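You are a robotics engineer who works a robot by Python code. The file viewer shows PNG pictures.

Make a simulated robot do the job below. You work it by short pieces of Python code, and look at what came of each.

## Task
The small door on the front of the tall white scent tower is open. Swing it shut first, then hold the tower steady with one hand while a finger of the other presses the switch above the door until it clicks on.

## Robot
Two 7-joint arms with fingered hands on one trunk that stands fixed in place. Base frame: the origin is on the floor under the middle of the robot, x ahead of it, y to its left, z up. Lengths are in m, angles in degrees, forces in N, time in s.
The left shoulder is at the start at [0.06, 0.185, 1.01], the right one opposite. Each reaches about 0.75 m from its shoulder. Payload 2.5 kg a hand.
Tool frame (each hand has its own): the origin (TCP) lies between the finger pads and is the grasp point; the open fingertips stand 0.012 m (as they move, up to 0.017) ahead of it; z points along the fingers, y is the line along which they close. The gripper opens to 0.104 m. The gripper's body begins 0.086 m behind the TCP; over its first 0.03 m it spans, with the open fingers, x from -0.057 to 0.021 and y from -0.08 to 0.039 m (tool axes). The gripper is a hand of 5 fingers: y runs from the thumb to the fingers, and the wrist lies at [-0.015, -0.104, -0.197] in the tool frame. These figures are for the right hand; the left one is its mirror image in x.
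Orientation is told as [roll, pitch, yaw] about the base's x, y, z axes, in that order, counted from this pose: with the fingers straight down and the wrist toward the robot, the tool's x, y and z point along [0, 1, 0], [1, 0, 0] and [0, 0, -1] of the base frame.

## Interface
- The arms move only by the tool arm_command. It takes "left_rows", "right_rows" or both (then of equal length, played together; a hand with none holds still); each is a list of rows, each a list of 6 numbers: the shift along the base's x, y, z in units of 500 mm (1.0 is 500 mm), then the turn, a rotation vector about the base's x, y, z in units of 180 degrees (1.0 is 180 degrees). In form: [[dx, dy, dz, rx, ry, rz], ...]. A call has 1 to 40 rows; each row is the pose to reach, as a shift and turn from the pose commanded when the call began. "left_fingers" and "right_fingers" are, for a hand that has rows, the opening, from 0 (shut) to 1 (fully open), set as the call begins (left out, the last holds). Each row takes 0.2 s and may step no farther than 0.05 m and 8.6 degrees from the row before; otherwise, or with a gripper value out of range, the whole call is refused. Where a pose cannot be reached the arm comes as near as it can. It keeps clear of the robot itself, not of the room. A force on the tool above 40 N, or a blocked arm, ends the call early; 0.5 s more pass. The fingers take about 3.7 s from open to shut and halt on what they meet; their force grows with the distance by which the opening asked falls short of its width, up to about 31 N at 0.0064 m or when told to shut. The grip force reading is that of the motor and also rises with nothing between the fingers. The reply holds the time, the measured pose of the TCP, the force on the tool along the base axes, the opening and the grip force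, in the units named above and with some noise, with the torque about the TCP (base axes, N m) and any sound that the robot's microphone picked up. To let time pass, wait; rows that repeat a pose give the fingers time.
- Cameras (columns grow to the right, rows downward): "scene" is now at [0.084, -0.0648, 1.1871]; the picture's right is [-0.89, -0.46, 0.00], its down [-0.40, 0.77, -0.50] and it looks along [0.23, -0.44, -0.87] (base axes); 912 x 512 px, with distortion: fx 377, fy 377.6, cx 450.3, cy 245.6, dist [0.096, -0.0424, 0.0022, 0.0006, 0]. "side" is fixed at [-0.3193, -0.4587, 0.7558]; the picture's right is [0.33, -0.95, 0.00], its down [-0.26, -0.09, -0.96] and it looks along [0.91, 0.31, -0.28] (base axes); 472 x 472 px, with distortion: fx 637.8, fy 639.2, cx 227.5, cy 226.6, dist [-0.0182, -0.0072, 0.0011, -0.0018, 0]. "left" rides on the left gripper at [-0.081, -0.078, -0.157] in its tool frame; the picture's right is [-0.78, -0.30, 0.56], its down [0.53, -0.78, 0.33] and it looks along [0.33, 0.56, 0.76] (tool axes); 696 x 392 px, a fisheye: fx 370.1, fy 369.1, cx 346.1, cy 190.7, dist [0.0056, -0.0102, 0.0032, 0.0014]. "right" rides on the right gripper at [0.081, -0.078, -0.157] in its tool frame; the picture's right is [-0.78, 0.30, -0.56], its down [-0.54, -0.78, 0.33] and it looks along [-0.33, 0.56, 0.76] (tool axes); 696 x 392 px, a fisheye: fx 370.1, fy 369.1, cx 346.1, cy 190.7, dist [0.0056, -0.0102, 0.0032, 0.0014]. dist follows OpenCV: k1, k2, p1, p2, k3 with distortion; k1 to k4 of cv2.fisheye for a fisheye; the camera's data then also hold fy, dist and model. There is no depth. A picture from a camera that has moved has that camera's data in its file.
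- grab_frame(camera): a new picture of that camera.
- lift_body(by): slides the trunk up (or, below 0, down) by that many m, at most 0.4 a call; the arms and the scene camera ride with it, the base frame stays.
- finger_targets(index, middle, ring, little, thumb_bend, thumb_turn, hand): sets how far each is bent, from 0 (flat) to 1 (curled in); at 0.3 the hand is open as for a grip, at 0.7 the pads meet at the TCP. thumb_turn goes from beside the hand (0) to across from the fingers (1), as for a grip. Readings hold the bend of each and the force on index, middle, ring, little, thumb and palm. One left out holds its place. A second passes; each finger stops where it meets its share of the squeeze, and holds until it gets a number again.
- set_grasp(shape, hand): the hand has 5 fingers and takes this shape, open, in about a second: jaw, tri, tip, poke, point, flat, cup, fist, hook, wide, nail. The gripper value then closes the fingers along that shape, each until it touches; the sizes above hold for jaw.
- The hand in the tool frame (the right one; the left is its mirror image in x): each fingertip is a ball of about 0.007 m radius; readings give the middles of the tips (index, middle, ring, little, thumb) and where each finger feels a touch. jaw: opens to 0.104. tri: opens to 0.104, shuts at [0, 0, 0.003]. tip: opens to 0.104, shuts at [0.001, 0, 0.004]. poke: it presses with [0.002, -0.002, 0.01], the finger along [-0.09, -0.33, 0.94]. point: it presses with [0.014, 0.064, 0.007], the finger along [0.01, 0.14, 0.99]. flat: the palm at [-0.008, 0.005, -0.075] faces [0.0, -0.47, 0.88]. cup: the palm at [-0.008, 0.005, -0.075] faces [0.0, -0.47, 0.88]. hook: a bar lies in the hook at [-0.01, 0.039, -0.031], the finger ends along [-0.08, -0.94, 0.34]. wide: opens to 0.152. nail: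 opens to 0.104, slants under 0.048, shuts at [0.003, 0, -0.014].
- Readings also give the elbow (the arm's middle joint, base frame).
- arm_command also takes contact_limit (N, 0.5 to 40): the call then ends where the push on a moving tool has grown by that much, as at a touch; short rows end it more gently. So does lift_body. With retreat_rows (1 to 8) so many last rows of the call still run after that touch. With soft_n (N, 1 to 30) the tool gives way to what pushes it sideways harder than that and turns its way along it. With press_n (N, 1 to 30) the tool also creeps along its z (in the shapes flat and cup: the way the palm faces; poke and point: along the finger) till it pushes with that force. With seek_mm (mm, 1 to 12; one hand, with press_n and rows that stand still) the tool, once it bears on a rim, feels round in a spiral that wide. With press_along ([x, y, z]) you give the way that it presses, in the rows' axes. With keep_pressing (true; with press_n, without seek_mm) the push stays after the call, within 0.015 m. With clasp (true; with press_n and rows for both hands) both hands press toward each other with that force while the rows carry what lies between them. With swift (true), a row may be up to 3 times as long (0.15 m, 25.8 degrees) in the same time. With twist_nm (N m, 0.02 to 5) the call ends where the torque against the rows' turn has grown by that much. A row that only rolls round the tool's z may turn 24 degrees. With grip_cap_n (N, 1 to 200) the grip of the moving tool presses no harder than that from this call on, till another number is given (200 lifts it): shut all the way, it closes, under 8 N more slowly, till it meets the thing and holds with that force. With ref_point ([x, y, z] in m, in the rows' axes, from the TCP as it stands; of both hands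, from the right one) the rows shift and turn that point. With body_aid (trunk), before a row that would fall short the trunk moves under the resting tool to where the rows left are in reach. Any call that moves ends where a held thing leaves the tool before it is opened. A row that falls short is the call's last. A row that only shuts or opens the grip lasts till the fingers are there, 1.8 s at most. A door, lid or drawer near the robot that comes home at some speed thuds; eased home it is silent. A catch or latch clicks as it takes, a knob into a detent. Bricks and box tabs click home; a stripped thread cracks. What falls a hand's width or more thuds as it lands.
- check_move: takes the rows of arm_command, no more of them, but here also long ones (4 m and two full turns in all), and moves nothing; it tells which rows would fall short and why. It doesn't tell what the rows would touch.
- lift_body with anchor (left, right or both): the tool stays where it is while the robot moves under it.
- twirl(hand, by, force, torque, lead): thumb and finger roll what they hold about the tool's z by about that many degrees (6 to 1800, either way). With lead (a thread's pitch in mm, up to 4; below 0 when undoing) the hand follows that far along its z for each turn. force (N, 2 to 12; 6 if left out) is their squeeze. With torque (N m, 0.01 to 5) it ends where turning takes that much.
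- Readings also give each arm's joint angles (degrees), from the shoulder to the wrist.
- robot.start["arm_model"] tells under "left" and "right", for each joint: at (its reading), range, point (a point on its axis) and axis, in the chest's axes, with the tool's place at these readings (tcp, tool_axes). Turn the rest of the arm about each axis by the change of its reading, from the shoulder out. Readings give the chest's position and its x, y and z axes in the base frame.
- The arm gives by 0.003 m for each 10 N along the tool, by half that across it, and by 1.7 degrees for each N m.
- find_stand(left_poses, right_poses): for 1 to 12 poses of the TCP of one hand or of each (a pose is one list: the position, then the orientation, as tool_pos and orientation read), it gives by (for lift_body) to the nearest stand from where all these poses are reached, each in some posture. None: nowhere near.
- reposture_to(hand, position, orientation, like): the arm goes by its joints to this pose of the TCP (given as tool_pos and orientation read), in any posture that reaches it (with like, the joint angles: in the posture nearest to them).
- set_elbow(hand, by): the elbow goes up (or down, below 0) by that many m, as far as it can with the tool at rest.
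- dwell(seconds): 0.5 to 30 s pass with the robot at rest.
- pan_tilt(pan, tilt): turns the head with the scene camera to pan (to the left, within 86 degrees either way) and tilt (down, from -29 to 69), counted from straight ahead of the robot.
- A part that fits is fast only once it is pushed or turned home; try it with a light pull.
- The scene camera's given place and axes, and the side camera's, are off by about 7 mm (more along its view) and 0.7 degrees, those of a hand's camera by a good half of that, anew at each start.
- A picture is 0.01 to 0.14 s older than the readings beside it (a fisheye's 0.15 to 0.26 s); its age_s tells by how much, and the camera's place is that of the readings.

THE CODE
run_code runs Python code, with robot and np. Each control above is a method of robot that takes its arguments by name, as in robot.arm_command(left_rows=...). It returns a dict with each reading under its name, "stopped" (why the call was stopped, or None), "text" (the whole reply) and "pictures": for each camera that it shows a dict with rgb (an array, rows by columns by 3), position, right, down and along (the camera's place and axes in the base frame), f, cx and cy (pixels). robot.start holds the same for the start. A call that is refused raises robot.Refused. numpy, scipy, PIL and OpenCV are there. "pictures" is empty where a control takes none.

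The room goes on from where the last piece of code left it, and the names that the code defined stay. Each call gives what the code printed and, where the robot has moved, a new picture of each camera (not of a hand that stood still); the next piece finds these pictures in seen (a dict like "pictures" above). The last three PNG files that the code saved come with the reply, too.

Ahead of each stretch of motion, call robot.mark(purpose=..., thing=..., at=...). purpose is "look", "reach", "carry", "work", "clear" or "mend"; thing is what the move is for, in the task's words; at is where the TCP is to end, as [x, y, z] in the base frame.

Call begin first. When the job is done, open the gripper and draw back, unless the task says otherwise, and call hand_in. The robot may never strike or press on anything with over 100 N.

Request:
begin()

```text
The code runs in /workdir/runs/start0.
t: 0.0
left_tool_pos: [0.3203, -0.0499, 0.6998]
left_orientation: [0.1, 0.2, 0.1]
left_ft_force: [0.7, -0.1, 0.2]
left_wrist_torque: [0.04, 0.04, -0.03]
left_width: 0.1035
left_finger_force: 0.1
left_shape: jaw
left_bend: [0.3, 0.3, 0.3, 0.3, 0.3, 0.97]
left_finger forces: [0.1, 0.0, 0.0, 0.0, 0.1, 0.1]
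left_fingertips: [[-0.0061, 0.058, 0.0027], [0.0109, 0.0591, 0.0041], [0.0282, 0.0605, -0.0005], [0.0432, 0.0557, -0.0182], [0.0007, -0.0595, 0.0023]]
left_joint angles: [5.8, -6.6, -54.9, 121.9, -29.9, -105.3, 40.8]
left_elbow: [0.0957, 0.1392, 0.7469]
right_tool_pos: [0.2851, -0.2976, 0.6324]
right_orientation: [0.0, 0.1, 0.0]
right_ft_force: [-0.2, 0.2, 0.5]
right_wrist_torque: [-0.02, 0.02, 0.01]
right_width: 0.1038
right_finger_force: 0.1
right_shape: jaw
right_bend: [0.3, 0.3, 0.3, 0.3, 0.3, 0.97]
right_finger forces: [0.0, 0.0, 0.0, 0.0, 0.0, 0.0]
right_fingertips: [[0.0052, 0.0581, 0.0032], [-0.0114, 0.0583, 0.0035], [-0.0277, 0.0589, 0.0001], [-0.0428, 0.0574, -0.0191], [0.0005, -0.0589, 0.002]]
right_joint angles: [-46.2, 42.2, 17.8, 132.3, 28.9, -51.5, 21.3]
right_elbow: [-0.0677, -0.3704, 0.8619]
trunk travel left (down, up): [-0.565, 0.285]
chest position: [0.0004, -0.0016, 1.0109]
chest axes: [[1.0, 0.0, -0.0012], [0.0, 1.0, 0.0019], [0.0012, -0.0019, 1.0]]
head pan, tilt: [-62.6, 60.1]
at 0 s; pictures: scene, right, left, side
```

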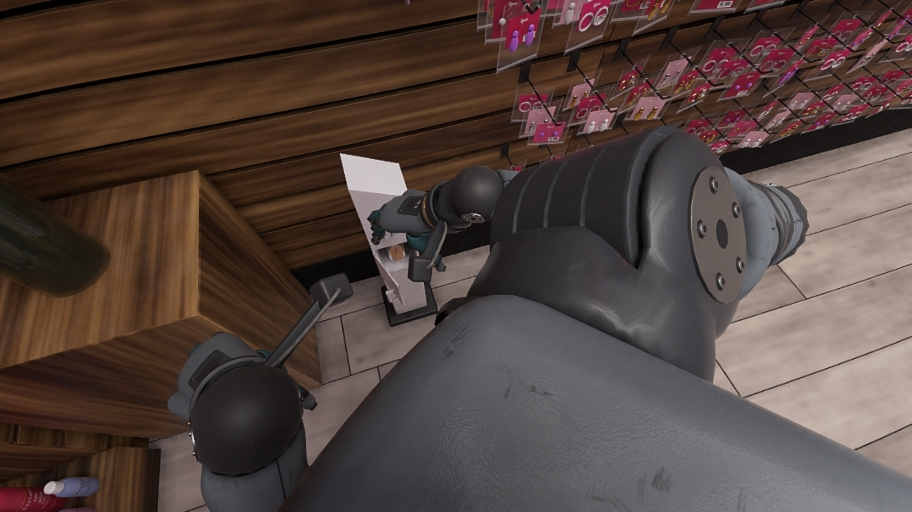

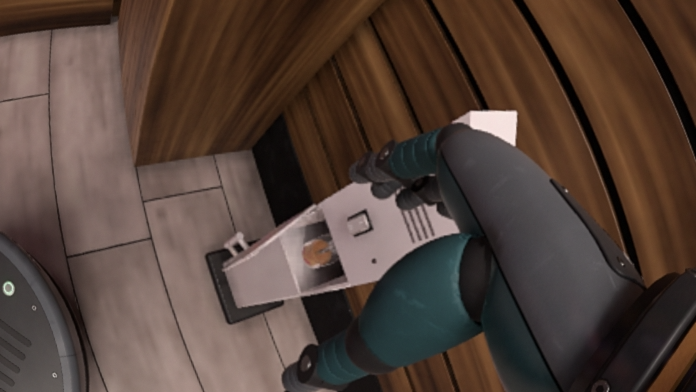

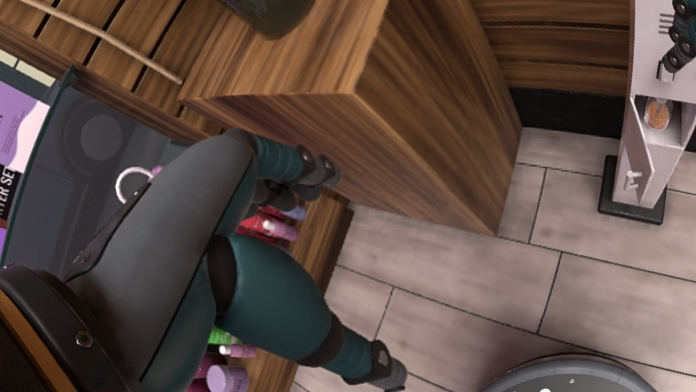

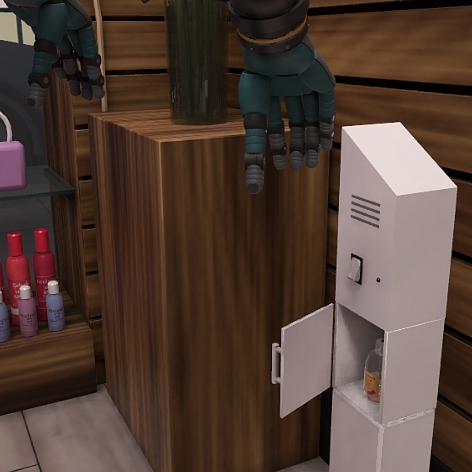

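```python
import cv2, json
from PIL import Image
st=robot.start
print(st.keys())
for k,p in st['pictures'].items():
    print(k,{a:(b if a!='rgb' else b.shape) for a,b in p.items()})
    Image.fromarray(p['rgb']).save(f's0_{k}.png')
print(st['arm_model'])
def crop(p,box,s,name):
    im=Image.fromarray(p['rgb'] if isinstance(p,dict) else p).crop(box)
    im=im.resize((int(im.width*s),int(im.height*s)),Image.BICUBIC)
    im.save(name)
P0=st['pictures']
crop(P0['side'],(250,100,472,472),3,'a.png')
crop(P0['scene'],(320,130,480,340),5,'b.png')
crop(P0['right'],(190,90,540,340),3.5,'c.png')
```

```text
dict_keys(['stopped', 'text', 't', 'left_tool_pos', 'left_orientation', 'left_ft_force', 'left_wrist_torque', 'left_width', 'left_finger_force', 'left_shape', 'left_bend', 'left_finger forces', 'left_fingertips', 'left_joint angles', 'left_elbow', 'right_tool_pos', 'right_orientation', 'right_ft_force', 'right_wrist_torque', 'right_width', 'right_finger_force', 'right_shape', 'right_bend', 'right_finger forces', 'right_fingertips', 'right_joint angles', 'right_elbow', 'trunk travel left (down, up)', 'chest position', 'chest axes', 'head pan, tilt', 'pictures', 'arm_model'])
scene {'position': array([ 0.084 , -0.0648,  1.1871]), 'right': array([-8.875e-01, -4.609e-01,  2.000e-04]), 'down': array([-0.4003,  0.7706, -0.4959]), 'along': array([ 0.2283, -0.4402, -0.8684]), 'f': 377.0, 'cx': 450.3, 'cy': 245.6, 'fy': 377.6, 'dist': array([ 0.096 , -0.0424,  0.0022,  0.0006,  0.    ]), 'model': 'radial', 'age_s': 0.13, 'rgb': (512, 912, 3)}
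right {'position': array([ 0.2077, -0.2156,  0.7912]), 'right': array([ 0.2986, -0.7752,  0.5568]), 'down': array([-0.7766, -0.5365, -0.3304]), 'along': array([ 0.5548, -0.3338, -0.7621]), 'f': 370.1, 'cx': 346.1, 'cy': 190.7, 'fy': 369.1, 'dist': array([ 0.0056, -0.0102,  0.0032,  0.0014]), 'model': 'fisheye', 'age_s': 0.217, 'rgb': (392, 696, 3)}
left {'position': array([ 0.242 , -0.1303,  0.856 ]), 'right': array([-0.2964, -0.7752, -0.5578]), 'down': array([-0.7768,  0.5356, -0.3314]), 'along': array([ 0.5557,  0.3351, -0.7609]), 'f': 370.1, 'cx': 346.1, 'cy': 190.7, 'fy': 369.1, 'dist': array([ 0.0056, -0.0102,  0.0032,  0.0014]), 'model': 'fisheye', 'age_s': 0.178, 'rgb': (392, 696, 3)}
side {'position': array([-0.3193, -0.4587,  0.7558]), 'right': array([ 0.3269, -0.9451,  0.    ]), 'down': array([-0.2648, -0.0916, -0.9599]), 'along': array([ 0.9072,  0.3138, -0.2802]), 'f': 637.8, 'cx': 227.5, 'cy': 226.6, 'fy': 639.2, 'dist': array([-0.0182, -0.0072,  0.0011, -0.0018,  0.    ]), 'model': 'radial', 'age_s': 0.103, 'rgb': (472, 472, 3)}
{'left': {'at': [5.79, -6.59, -54.92, 121.92, -29.87, -105.31, 40.77], 'range': [[-66.0, 170.0], [-23.0, 147.0], [-147.0, 147.0], [2.0, 144.0], [-164.0, 164.0], [-115.0, 115.0], [-172.0, 172.0]], 'point': [[0.0587, 0.1267, -0.0002], [0.0587, 0.1869, -0.0003], [0.067, 0.1775, -0.0803], [0.0974, 0.1392, -0.264], [0.1396, 0.0773, -0.2259], [0.213, -0.0316, -0.1127], [0.2462, -0.0317, -0.1566]], 'axis': [[0.0, -1.0, 0.0019], [0.9948, 0.0002, 0.1021], [-0.1014, 0.1166, 0.988], [-0.8208, -0.5709, -0.0169], [-0.4235, 0.6281, -0.6528], [-0.5209, -0.7584, -0.3918], [-0.6031, 0.0021, 0.7977]], 'slides': [False, False, False, False, False, False, False], 'tcp': [0.3178, -0.0471, -0.3097], 'tool_axes': [[0.0, 1.0, -0.0027], [1.0, 0.0, 0.0015],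 [0.0015, -0.0027, -1.0]]}, 'right': {'at': [-46.17, 42.25, 17.78, 132.3, 28.94, -51.53, 21.31], 'range': [[-66.0, 170.0], [-23.0, 147.0], [-147.0, 147.0], [2.0, 144.0], [-164.0, 164.0], [-115.0, 115.0], [-172.0, 172.0]], 'point': [[0.0587, -0.1229, 0.0003], [0.0587, -0.1831, 0.0004], [0.0155, -0.2376, -0.0411], [-0.0691, -0.3694, -0.1487], [0.012, -0.3592, -0.1683], [0.1779, -0.3097, -0.1782], [0.211, -0.3098, -0.2221]], 'axis': [[0.0, -1.0, 0.0019], [-0.6934, 0.0014, 0.7205], [-0.5334, -0.6733, -0.512], [0.2495, -0.7036, 0.6653], [0.9568, 0.2852, -0.0572], [0.2907, -0.9307, 0.222], [0.6031, -0.0019, -0.7977]], 'slides': [False, False, False, False, False, False, False], 'tcp': [0.2826, -0.2952, -0.3753], 'tool_axes': [[-0.0008, 1.0, -0.003], [1.0, 0.0008, 0.0016], [0.0016, -0.003, -1.0]]}}
at 0 s; pictures: a.png, b.png, c.png
```

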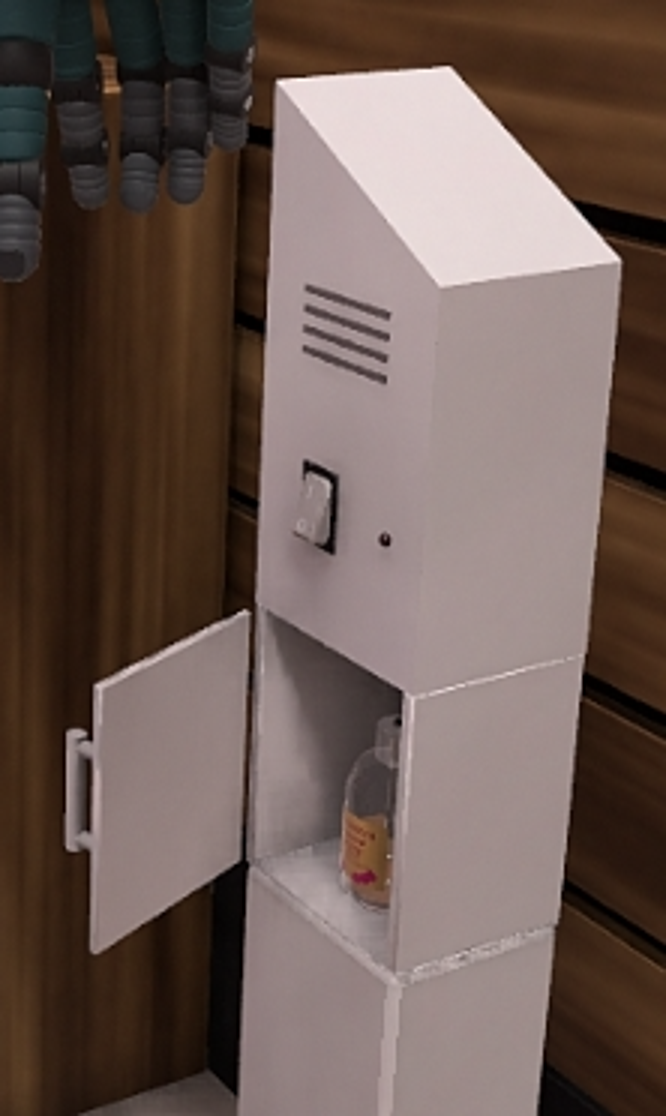

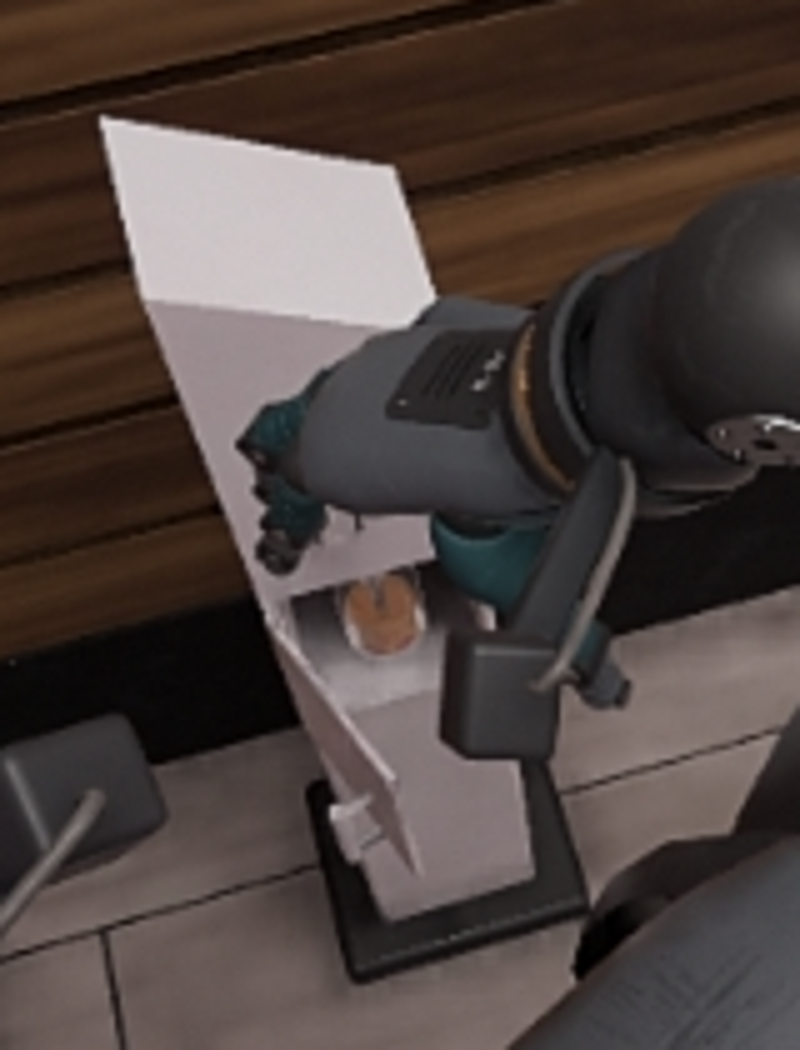

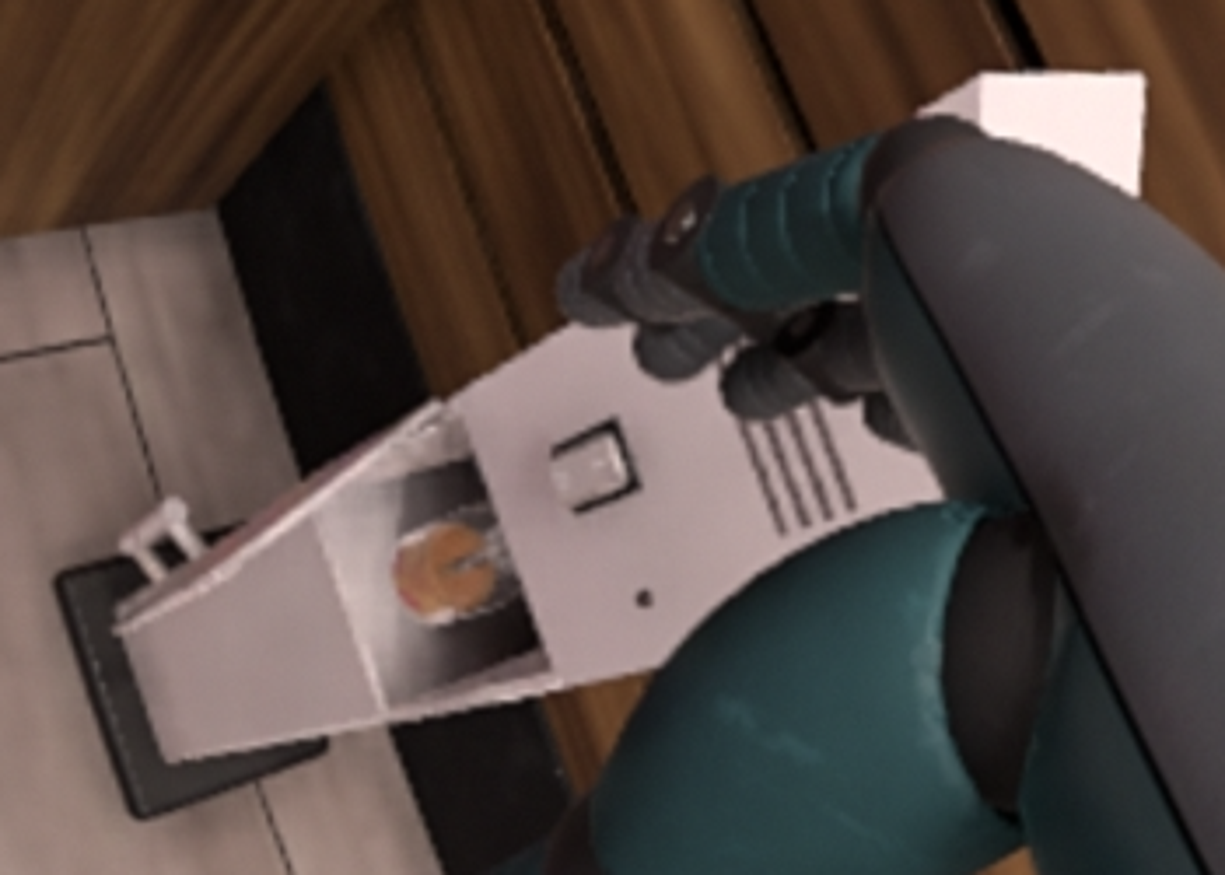

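```python
def Kof(p): return np.array([[p['f'],0,p['cx']],[0,p['fy'],p['cy']],[0,0,1.]])
def Rof(p): return np.array([p['right'],p['down'],p['along']]).T
def ray(p,uv):
    pts=np.array(uv,float).reshape(-1,1,2)
    if p['model']=='fisheye': n=cv2.fisheye.undistortPoints(pts,Kof(p),np.array(p['dist']))
    else: n=cv2.undistortPoints(pts,Kof(p),np.array(p['dist']))
    n=n.reshape(2); d=Rof(p)@np.array([n[0],n[1],1.]); return np.array(p['position']),d/np.linalg.norm(d)
def proj(p,X):
    X=np.array(X,float).reshape(-1,3); c=(X-p['position'])@Rof(p)
    if p['model']=='fisheye':
        r=np.hypot(c[:,0],c[:,1]); th=np.arctan2(r,c[:,2]); k=p['dist']
        td=th*(1+k[0]*th**2+k[1]*th**4+k[2]*th**6+k[3]*th**8)
        return np.c_[p['f']*td*c[:,0]/r+p['cx'],p['fy']*td*c[:,1]/r+p['cy']]
    uv,_=cv2.projectPoints(c,np.zeros(3),np.zeros(3),Kof(p),np.array(p['dist'])); return uv.reshape(-1,2)
def tri(obs):
    A=np.zeros((3,3));b=np.zeros(3)
    for p,uv in obs:
        o,d=ray(p,uv);M=np.eye(3)-np.outer(d,d);A+=M;b+=M@o
    X=np.linalg.solve(A,b)
    return X,[np.round(proj(p,X)[0]-uv,1) for p,uv in obs]
def onz(p,uv,z):
    o,d=ray(p,uv);return o+d*(z-o[2])/d[2]
from PIL import ImageDraw
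def gcrop(p,box,s,name,step=10,pts=None):
    im=Image.fromarray(p['rgb'] if isinstance(p,dict) else p).crop(box)
    im=im.resize((int(im.width*s),int(im.height*s)),Image.BICUBIC)
    d=ImageDraw.Draw(im,'RGBA')
    for x in range((box[0]//step+1)*step,box[2],step):
        X=(x+.5-box[0])*s; d.line([X,0,X,im.height],fill=(0,255,255,50)); d.text((X+2,0),str(x),fill=(255,255,0))
    for y in range((box[1]//step+1)*step,box[3],step):
        Y=(y+.5-box[1])*s; d.line([0,Y,im.width,Y],fill=(0,255,255,50)); d.text((0,Y+1),str(y),fill=(255,255,0))
    if pts is not None:
        for u,v in pts:
            X=(u+.5-box[0])*s;Y=(v+.5-box[1])*s; d.ellipse([X-3,Y-3,X+3,Y+3],outline=(255,0,0,255))
    im.save(name)
gcrop(P0['left'],(580,0,696,240),5,'a.png')
gcrop(P0['side'],(260,230,460,440),5.5,'b.png')
gcrop(P0['scene'],(360,220,450,335),9,'c.png')
```

```text
at 0 s; pictures: a.png, b.png, c.png
```

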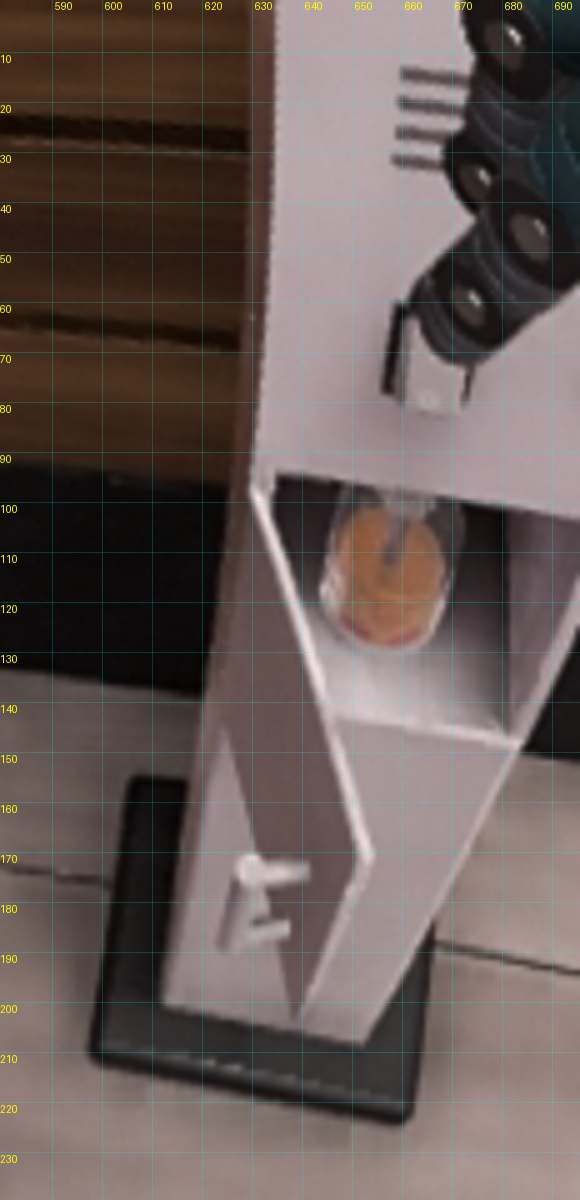

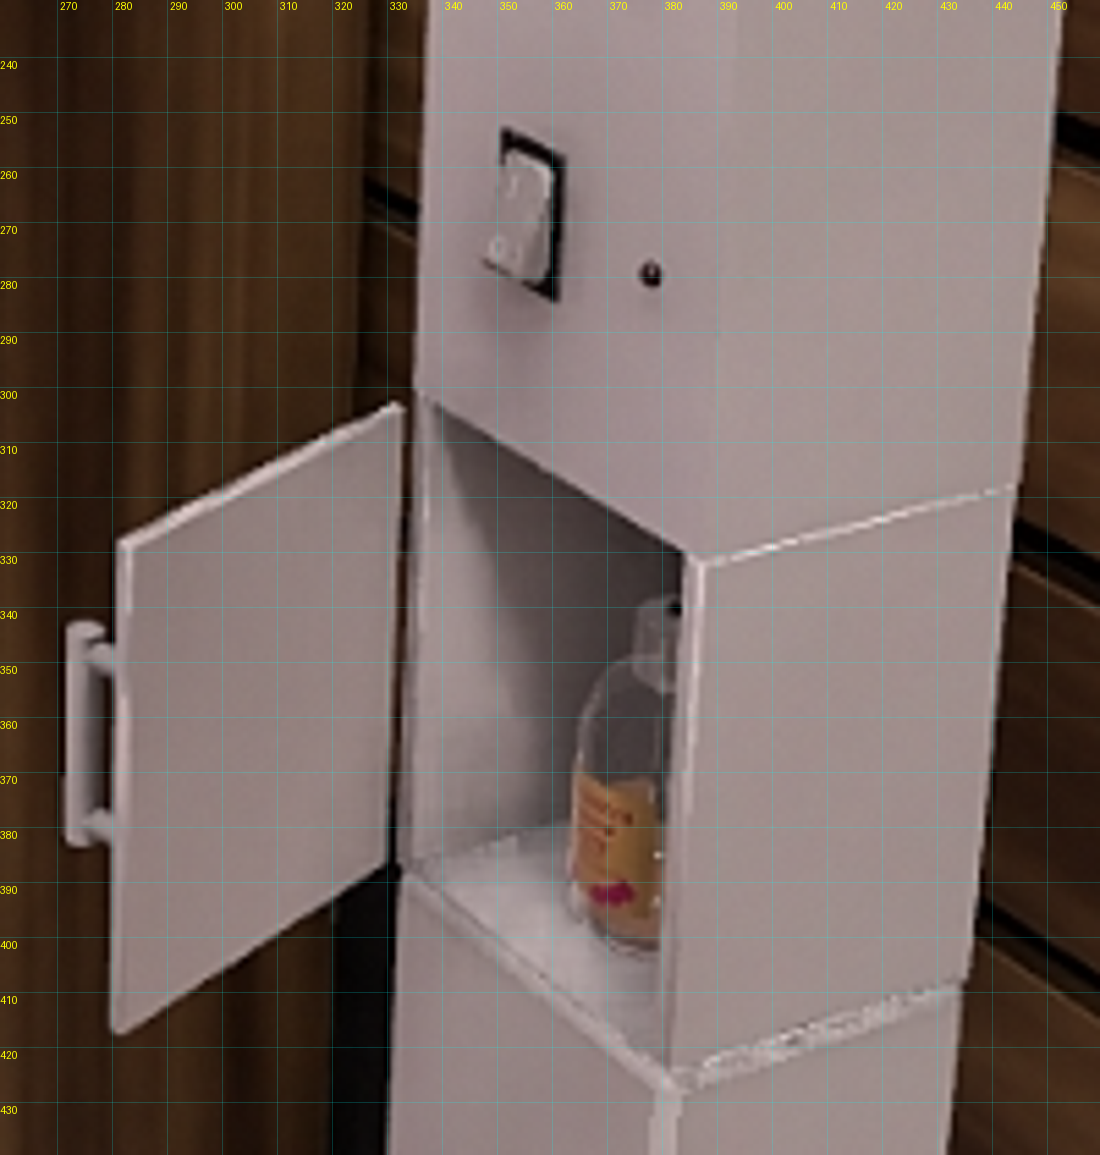

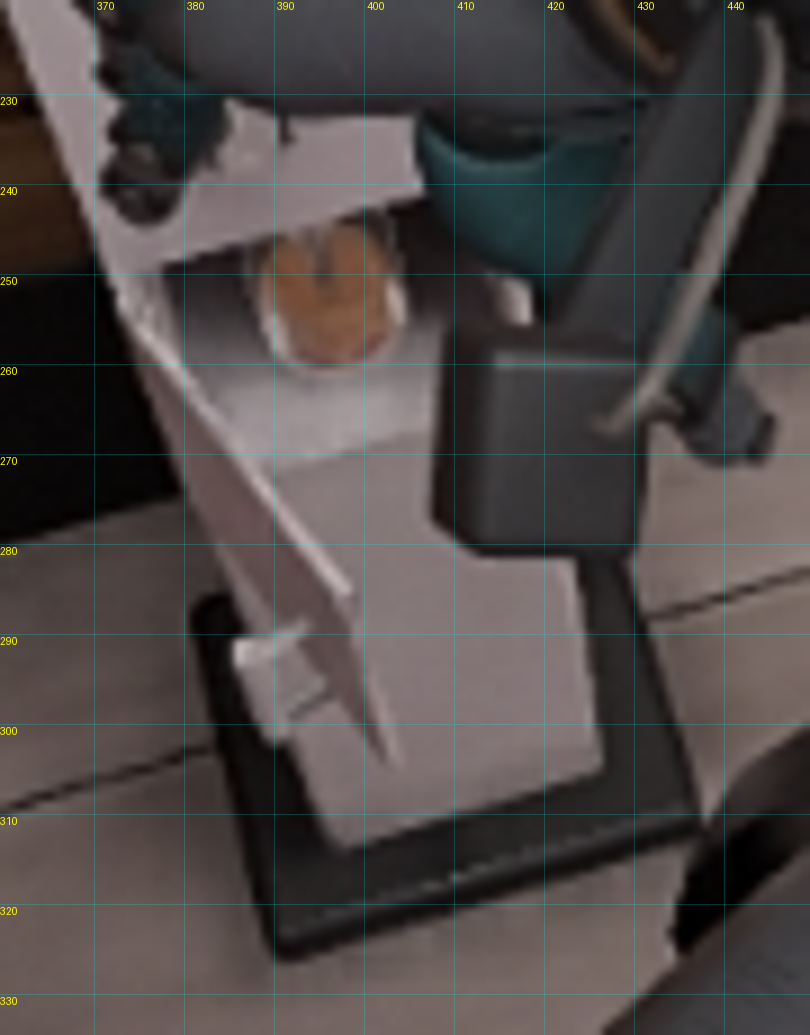

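```python
gcrop(P0['right'],(200,170,420,330),6,'a.png')
gcrop(P0['side'],(320,110,470,300),6,'b.png')
gcrop(P0['scene'],(330,140,420,220),9,'c.png')
S,Sd,L,R=P0['scene'],P0['side'],P0['left'],P0['right']
for n,o in dict(
 door_top_free=[(S,(398,285.5)),(Sd,(282,328.5)),(L,(653,171)),],
 door_bot_free=[(S,(403.5,305)),(Sd,(281,417.5)),(L,(639,204)),],
 door_top_hinge=[(S,(373.3,253)),(Sd,(332,303.5)),(L,(631,97)),],
 top_backleft=[(S,(340,153)),(Sd,(400,121.7))],
 top_frontleft=[(S,(349,189.5)),(Sd,(342,126.5))],
 top_backright=[(S,(399,163)),(Sd,(457,187))],
 open_botright=[(Sd,(381,427)),(L,(684,149)),(R,(300,295))],
 base_fl=[(S,(397,314)),(L,(612,201))],
 base_fr=[(S,(426.5,305)),(L,(653,208)),(R,(237,307.5))],
).items():
    X,e=tri(o);print(n,X.round(4),e)
```

```text
door_top_free [ 0.3318 -0.3011  0.441 ] [array([0.3, 1.7]), array([ 1.4, -0.7]), array([ 0.1, -1.8])]
door_bot_free [ 0.3319 -0.3014  0.3245] [array([0.5, 1.6]), array([ 0.1, -0.3]), array([ 0.3, -2.6])]
door_top_hinge [ 0.4212 -0.3428  0.4415] [array([0.5, 1.8]), array([ 1.5, -0.7]), array([-0.4, -2. ])]
top_backleft [ 0.4891 -0.4057  0.6634] [array([-0.4,  2.2]), array([ 2.9, -2. ])]
top_frontleft [ 0.4277 -0.3449  0.6622] [array([-0.4,  2.3]), array([ 3. , -1.9])]
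top_backright [ 0.4163 -0.478   0.6033] [array([-0.5,  2.3]), array([ 3.7, -2.4])]
open_botright [ 0.3535 -0.4148  0.321 ] [array([-1.6,  0.6]), array([-0.4, -1. ]), array([0.8, 1. ])]
base_fl [ 0.4127 -0.3381  0.0642] [array([-0.4,  1.3]), array([ 1.3, -1.4])]
base_fr [ 0.347  -0.4064  0.0605] [array([-0.4,  1.2]), array([ 0.8, -0.6]), array([1. , 0.1])]
at 0 s; pictures: a.png, b.png, c.png
```

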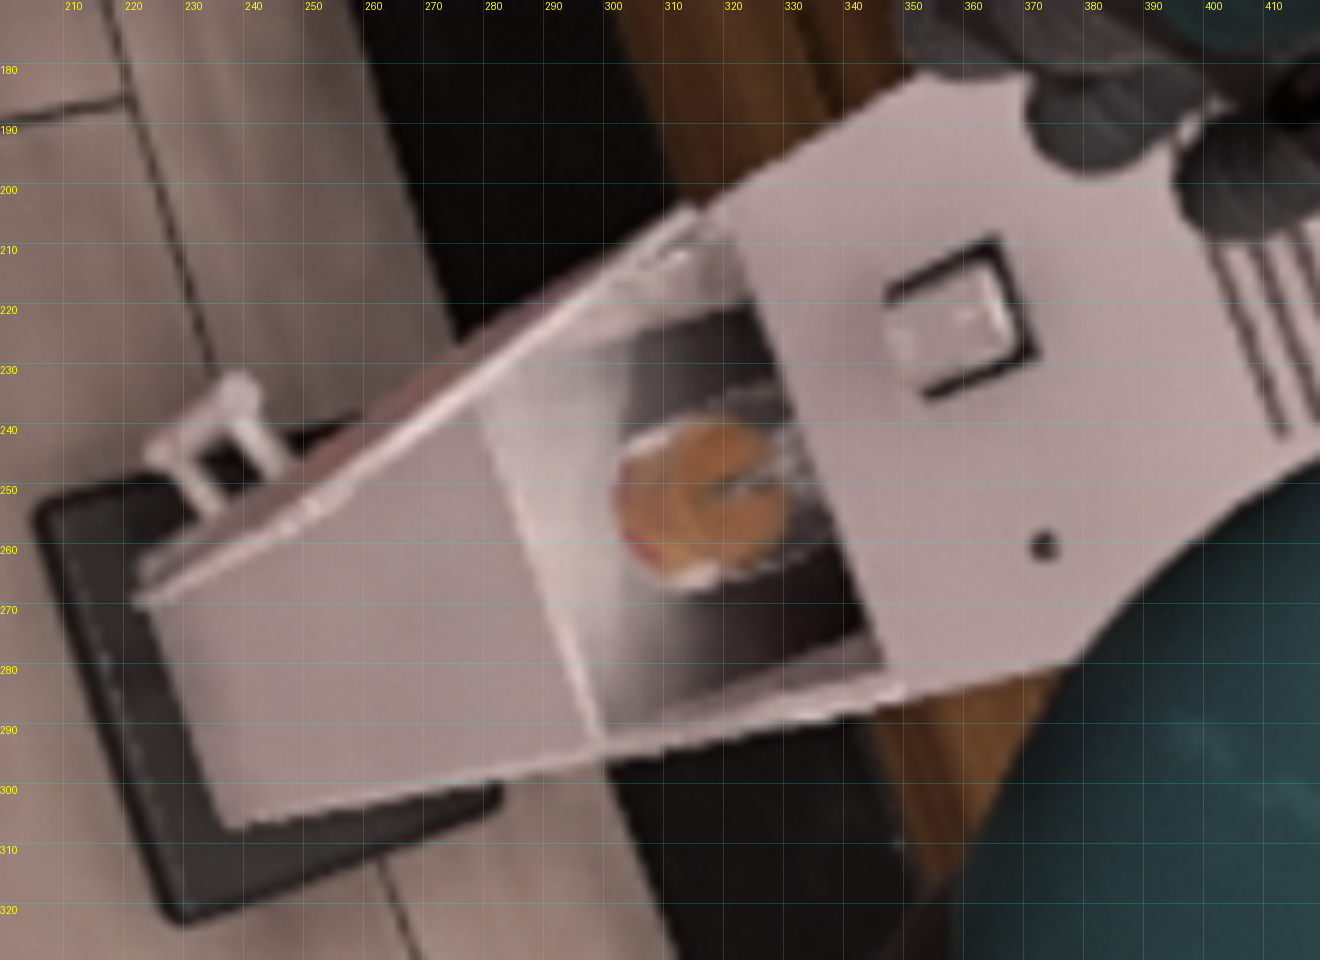

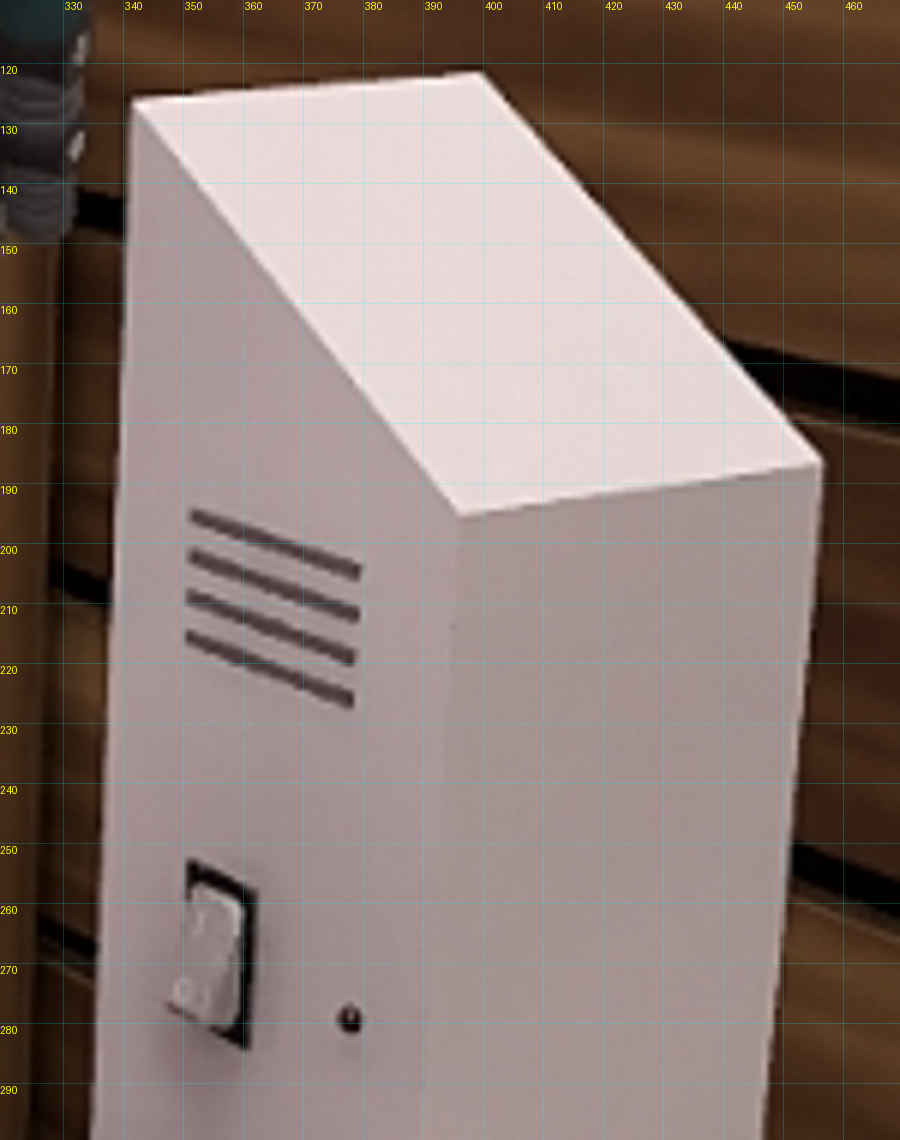

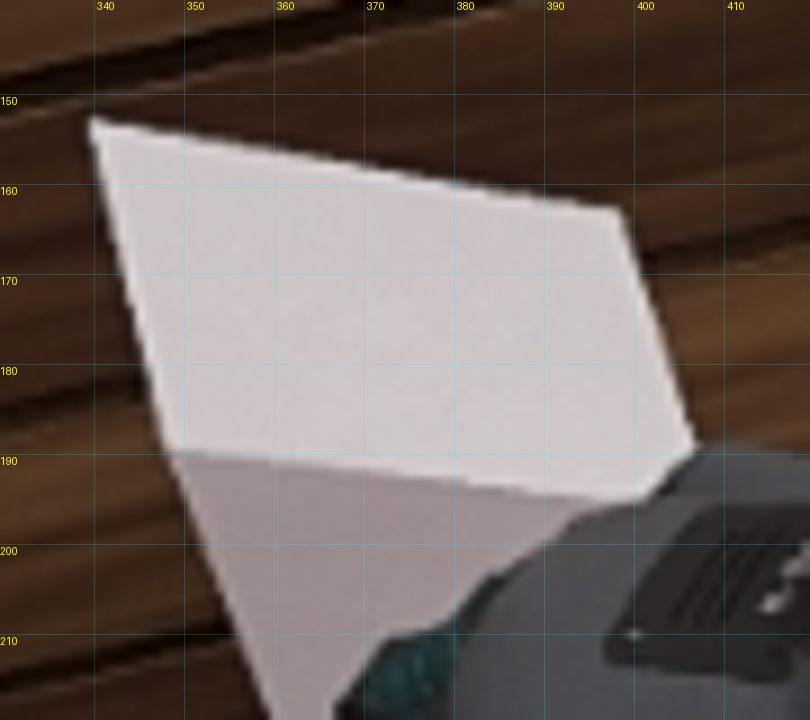

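```python
from scipy.spatial.transform import Rotation as Rot
R0=np.array([[0,1,0],[1,0,0],[0,0,-1.]]).T
def ori2R(o): return Rot.from_euler('xyz',o,degrees=True).as_matrix()@R0
def R2ori(Rm): return Rot.from_matrix(Rm@R0.T).as_euler('xyz',degrees=True)
def tips(r,h): return np.array(r[h+'_tool_pos'])+np.array(r[h+'_fingertips'])@ori2R(r[h+'_orientation']).T
TR=tips(st,'right');TL=tips(st,'left')
gcrop(Sd,(230,110,350,210),8,'a.png',pts=proj(Sd,TR))
gcrop(Sd,(10,40,130,130),8,'b.png',pts=proj(Sd,TL))
gcrop(S,(360,200,460,290),8,'c.png',pts=proj(S,TR))
print(proj(Sd,TR),proj(Sd,TL),proj(S,TR),proj(S,TL),proj(L,TR),proj(R,TR),proj(L,TL))
```

```text
[[282.44218126 162.58838176]
 [297.50594038 163.77874435]
 [312.70774425 161.46915085]
 [327.29424124 144.43886217]
 [255.59241603 183.71832821]] [[102.07363725  90.83025261]
 [ 90.34762989  91.5807427 ]
 [ 78.44997971  87.35813188]
 [ 64.85337086  72.64976471]
 [ 40.16551326  97.99135215]] [[376.73788289 244.20107926]
 [381.9695266  236.82036583]
 [386.46502293 228.51769451]
 [390.28302258 216.18256315]
 [438.55448984 270.1116871 ]] [[239.60224497 351.02898325]
 [229.27403473 363.48062345]
 [215.60447163 375.44538481]
 [200.36949799 386.68304027]
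 [311.95997628 401.11981205]] [[669.01862988  59.93856705]
 [682.02689496  49.43314883]
 [694.27163216  35.9842154 ]
 [710.24597683  10.26407714]
 [783.79314884 186.78098586]] [[362.13988602 173.5081622 ]
 [382.15118486 188.12184796]
 [404.59862995 199.38418104]
 [442.06899049 204.34286519]
 [301.87982066 365.73861829]] [[330.56228409 168.60641216]
 [310.57759694 183.37386271]
 [285.33381913 193.99708318]
 [250.27496476 203.63988105]
 [389.07051295 365.36266014]]
at 0 s; pictures: a.png, b.png, c.png
```

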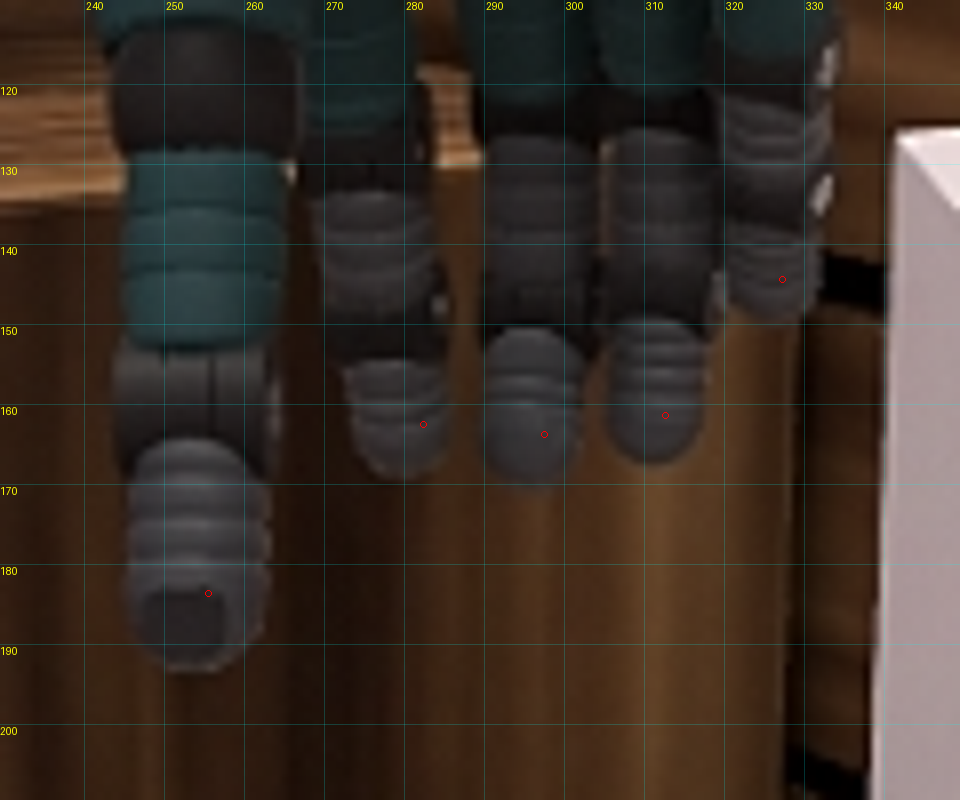

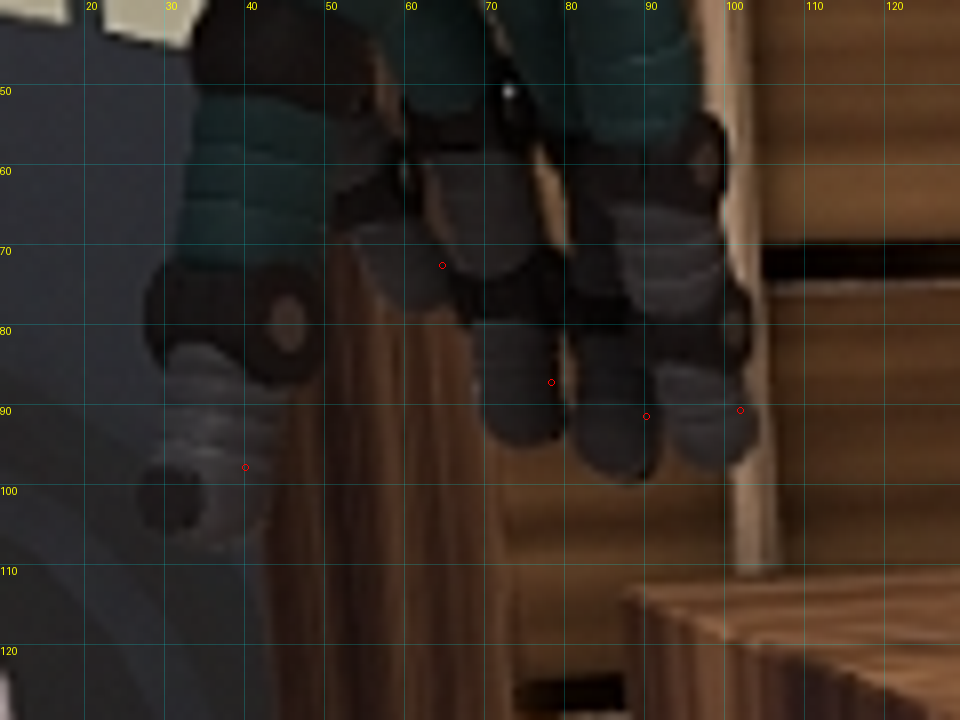

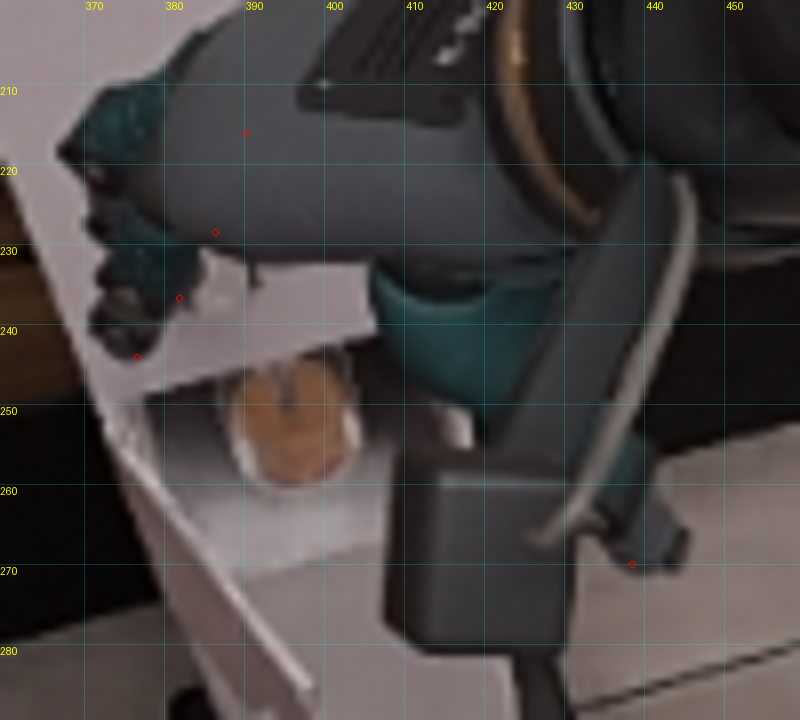

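```python
from scipy.optimize import least_squares
def adj(p,c):
    q=dict(p);Rm=Rof(p); q['position']=np.array(p['position'])+Rm@c[:3]
    Rn=Rm@Rot.from_rotvec(c[3:]).as_matrix(); q['right'],q['down'],q['along']=Rn.T; return q
names=dict(x=.425,y=-.345,a=np.radians(-135),W=.1,D=.087,h1=.662,h2=.603,zt=.442,zb=.322,z0=.03,
 hu=0.,hn=.004,ang=np.radians(70),dl=.098,dzt=.44,dzb=.324,su=.05,sz=.485,sw=.011,sh=.016,lu=.078,lz=.485,hl=.085,ho=.018,hzt=.41,hzb=.36)
keys=list(names)
def TW(m,u,n,z):
    U=np.array([np.cos(m['a']),np.sin(m['a']),0]);N=np.array([np.sin(m['a']),-np.cos(m['a']),0])
    return np.array([m['x'],m['y'],0])+u*U+n*N+np.array([0,0,z])
def DW(m,l,o,z,ang=None):
    a=m['ang'] if ang is None else ang
    return TW(m,m['hu']+l*np.cos(a)-o*np.sin(a),m['hn']+l*np.sin(a)+o*np.cos(a),z)
def pts(m):
    return dict(tfl=TW(m,0,0,m['h1']),tbl=TW(m,0,-m['D'],m['h1']),tfr=TW(m,m['W'],0,m['h2']),tbr=TW(m,m['W'],-m['D'],m['h2']),
     otl=TW(m,0,0,m['zt']),otr=TW(m,m['W'],0,m['zt']),obr=TW(m,m['W'],0,m['zb']),obl=TW(m,0,0,m['zb']),otrb=TW(m,m['W'],-m['D'],m['zt']),obrb=TW(m,m['W'],-m['D'],m['zb']),
     bfl=TW(m,0,0,m['z0']),bfr=TW(m,m['W'],0,m['z0']),
     dth=DW(m,0,0,m['dzt']),dtf=DW(m,m['dl'],0,m['dzt']),dbf=DW(m,m['dl'],0,m['dzb']),dbh=DW(m,0,0,m['dzb']),
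     stl=TW(m,m['su']-m['sw'],0.001,m['sz']+m['sh']),str=TW(m,m['su']+m['sw'],0.001,m['sz']+m['sh']),sbl=TW(m,m['su']-m['sw'],0.001,m['sz']-m['sh']),sbr=TW(m,m['su']+m['sw'],0.001,m['sz']-m['sh']),
     led=TW(m,m['lu'],0.001,m['lz']),ht=DW(m,m['hl'],m['ho'],m['hzt']),hb=DW(m,m['hl'],m['ho'],m['hzb']))
OBS=[('side',Sd,dict(tfl=(341.7,126.2),tbl=(399.7,121.5),tfr=(396,195.5),tbr=(456.5,186.5),otl=(334.8,300.5),otr=(387,332.5),obr=(382,427),obl=(332.3,388),otrb=(444.5,318),obrb=(435,409),
   dth=(331.7,303.3),dtf=(282.3,328.5),dbf=(281,417.5),stl=(350.7,252.7),str=(362.3,258),sbr=(361,284.5),led=(377.8,279.4),ht=(275,344),hb=(274.5,382))),
 ('scene',S,dict(tfl=(348.3,189.6),tbl=(339.5,152.7),tbr=(398.4,162.8),dtf=(398,285.5),dbf=(403.5,305),dth=(373.3,253),bfl=(397,314),bfr=(426.5,305),ht=(387,292))),
 ('left',L,dict(dtf=(653,171),dbf=(639,204),dth=(631,97),obr=(684,149.5),bfl=(612,200.5),bfr=(652.5,208.3),stl=(658.5,59.5),sbl=(655.7,78),ht=(629.7,173))),
 ('right',R,dict(dth=(314.5,204.5),dtf=(222.5,269.5),otr=(350,286),obr=(300,296),bfr=(237,307.7),stl=(365.3,208.3),str=(373,229),sbl=(346.5,218),sbr=(353.7,236.7),led=(373.5,260.4),ht=(239,235))),]
ANCH=[('side',Sd,TR[0],(279.7,162.7)),('side',Sd,TR[1],(295.8,164.3)),('side',Sd,TR[2],(311,161.3)),('side',Sd,TR[3],(326,143.5)),('side',Sd,TR[4],(253.8,185)),
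 ('side',Sd,TL[0],(98.5,92.3)),('side',Sd,TL[1],(87,93.7)),('side',Sd,TL[2],(75,89.7)),('side',Sd,TL[4],(36,100.5)),
 ('scene',S,TR[0],(375.6,240.2)),('scene',S,TR[4],(438.8,266.3))]
cams=['side','scene','left','right']
def unpack(v):
    m=dict(zip(keys,v[:len(keys)]));C={c:v[len(keys)+6*i:len(keys)+6*i+6] for i,c in enumerate(cams)};return m,C
def res(v):
    m,C=unpack(v);P=pts(m);r=[]
    for c,p,o in OBS:
        q=adj(p,C[c]); r+=list((proj(q,[P[k] for k in o])-np.array(list(o.values()))).ravel()/0.6)
    for c,p,X,uv in ANCH: r+=list((proj(adj(p,C[c]),X)[0]-uv)/1.0)
    for c in cams:
        s=1 if c in('side','scene') else .55
        r+=list(C[c][:3]/(np.array([.004,.004,.006])*s))+list(C[c][3:]/(np.radians(.45)*s))
    return np.array(r)
sol=least_squares(res,np.r_[list(names.values()),np.zeros(24)],x_scale=0.01)
m,C=unpack(sol.x);cov=np.linalg.inv(sol.jac.T@sol.jac)
for i,k in enumerate(keys): print(k,round(m[k],4),round(np.sqrt(cov[i,i]),4))
print(np.degrees(m['a']),np.degrees(m['ang']),sol.cost,len(sol.fun),np.abs(sol.fun).max())
for c in cams: print(c,C[c][:3].round(4),np.degrees(C[c][3:]).round(2))
Sa,Sda,La,Ra=adj(S,C['scene']),adj(Sd,C['side']),adj(L,C['left']),adj(R,C['right'])
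gcrop(S,(0,130,460,450),3,'a.png',step=20)
gcrop(L,(160,0,696,392),2.5,'b.png',step=20)
gcrop(Sd,(0,0,472,472),2.5,'c.png',step=20)
```

```text
x 0.426 0.0016
y -0.3443 0.0007
a -2.3501 0.0052
W 0.099 0.0007
D 0.0857 0.0007
h1 0.6596 0.0008
h2 0.5983 0.0008
zt 0.4413 0.0013
zb 0.3189 0.0019
z0 0.0187 0.0044
hu 0.0025 0.0007
hn 0.0055 0.0007
ang 1.2327 0.007
dl 0.1074 0.0008
dzt 0.4408 0.0013
dzb 0.3306 0.0018
su 0.0404 0.0006
sz 0.4979 0.0011
sw 0.0097 0.0002
sh 0.0162 0.0003
lu 0.0778 0.0008
lz 0.4975 0.0011
hl 0.0815 0.0009
ho 0.0224 0.0005
hzt 0.4087 0.0015
hzb 0.3568 0.0017
-134.65207461299448 70.63048893067466 680.0305796663393 142 20.81888506004726
side [-0.0029 -0.0007  0.0022] [0.04 0.32 0.77]
scene [0.0047 0.0032 0.0053] [-0.26 -0.3  -0.26]
left [-0.0033  0.005  -0.0086] [ 0.02 -0.42 -0.55]
right [ 0.0101 -0.0014  0.0402] [-0.92 -1.19  0.62]
at 0 s; pictures: a.png, b.png, c.png
```

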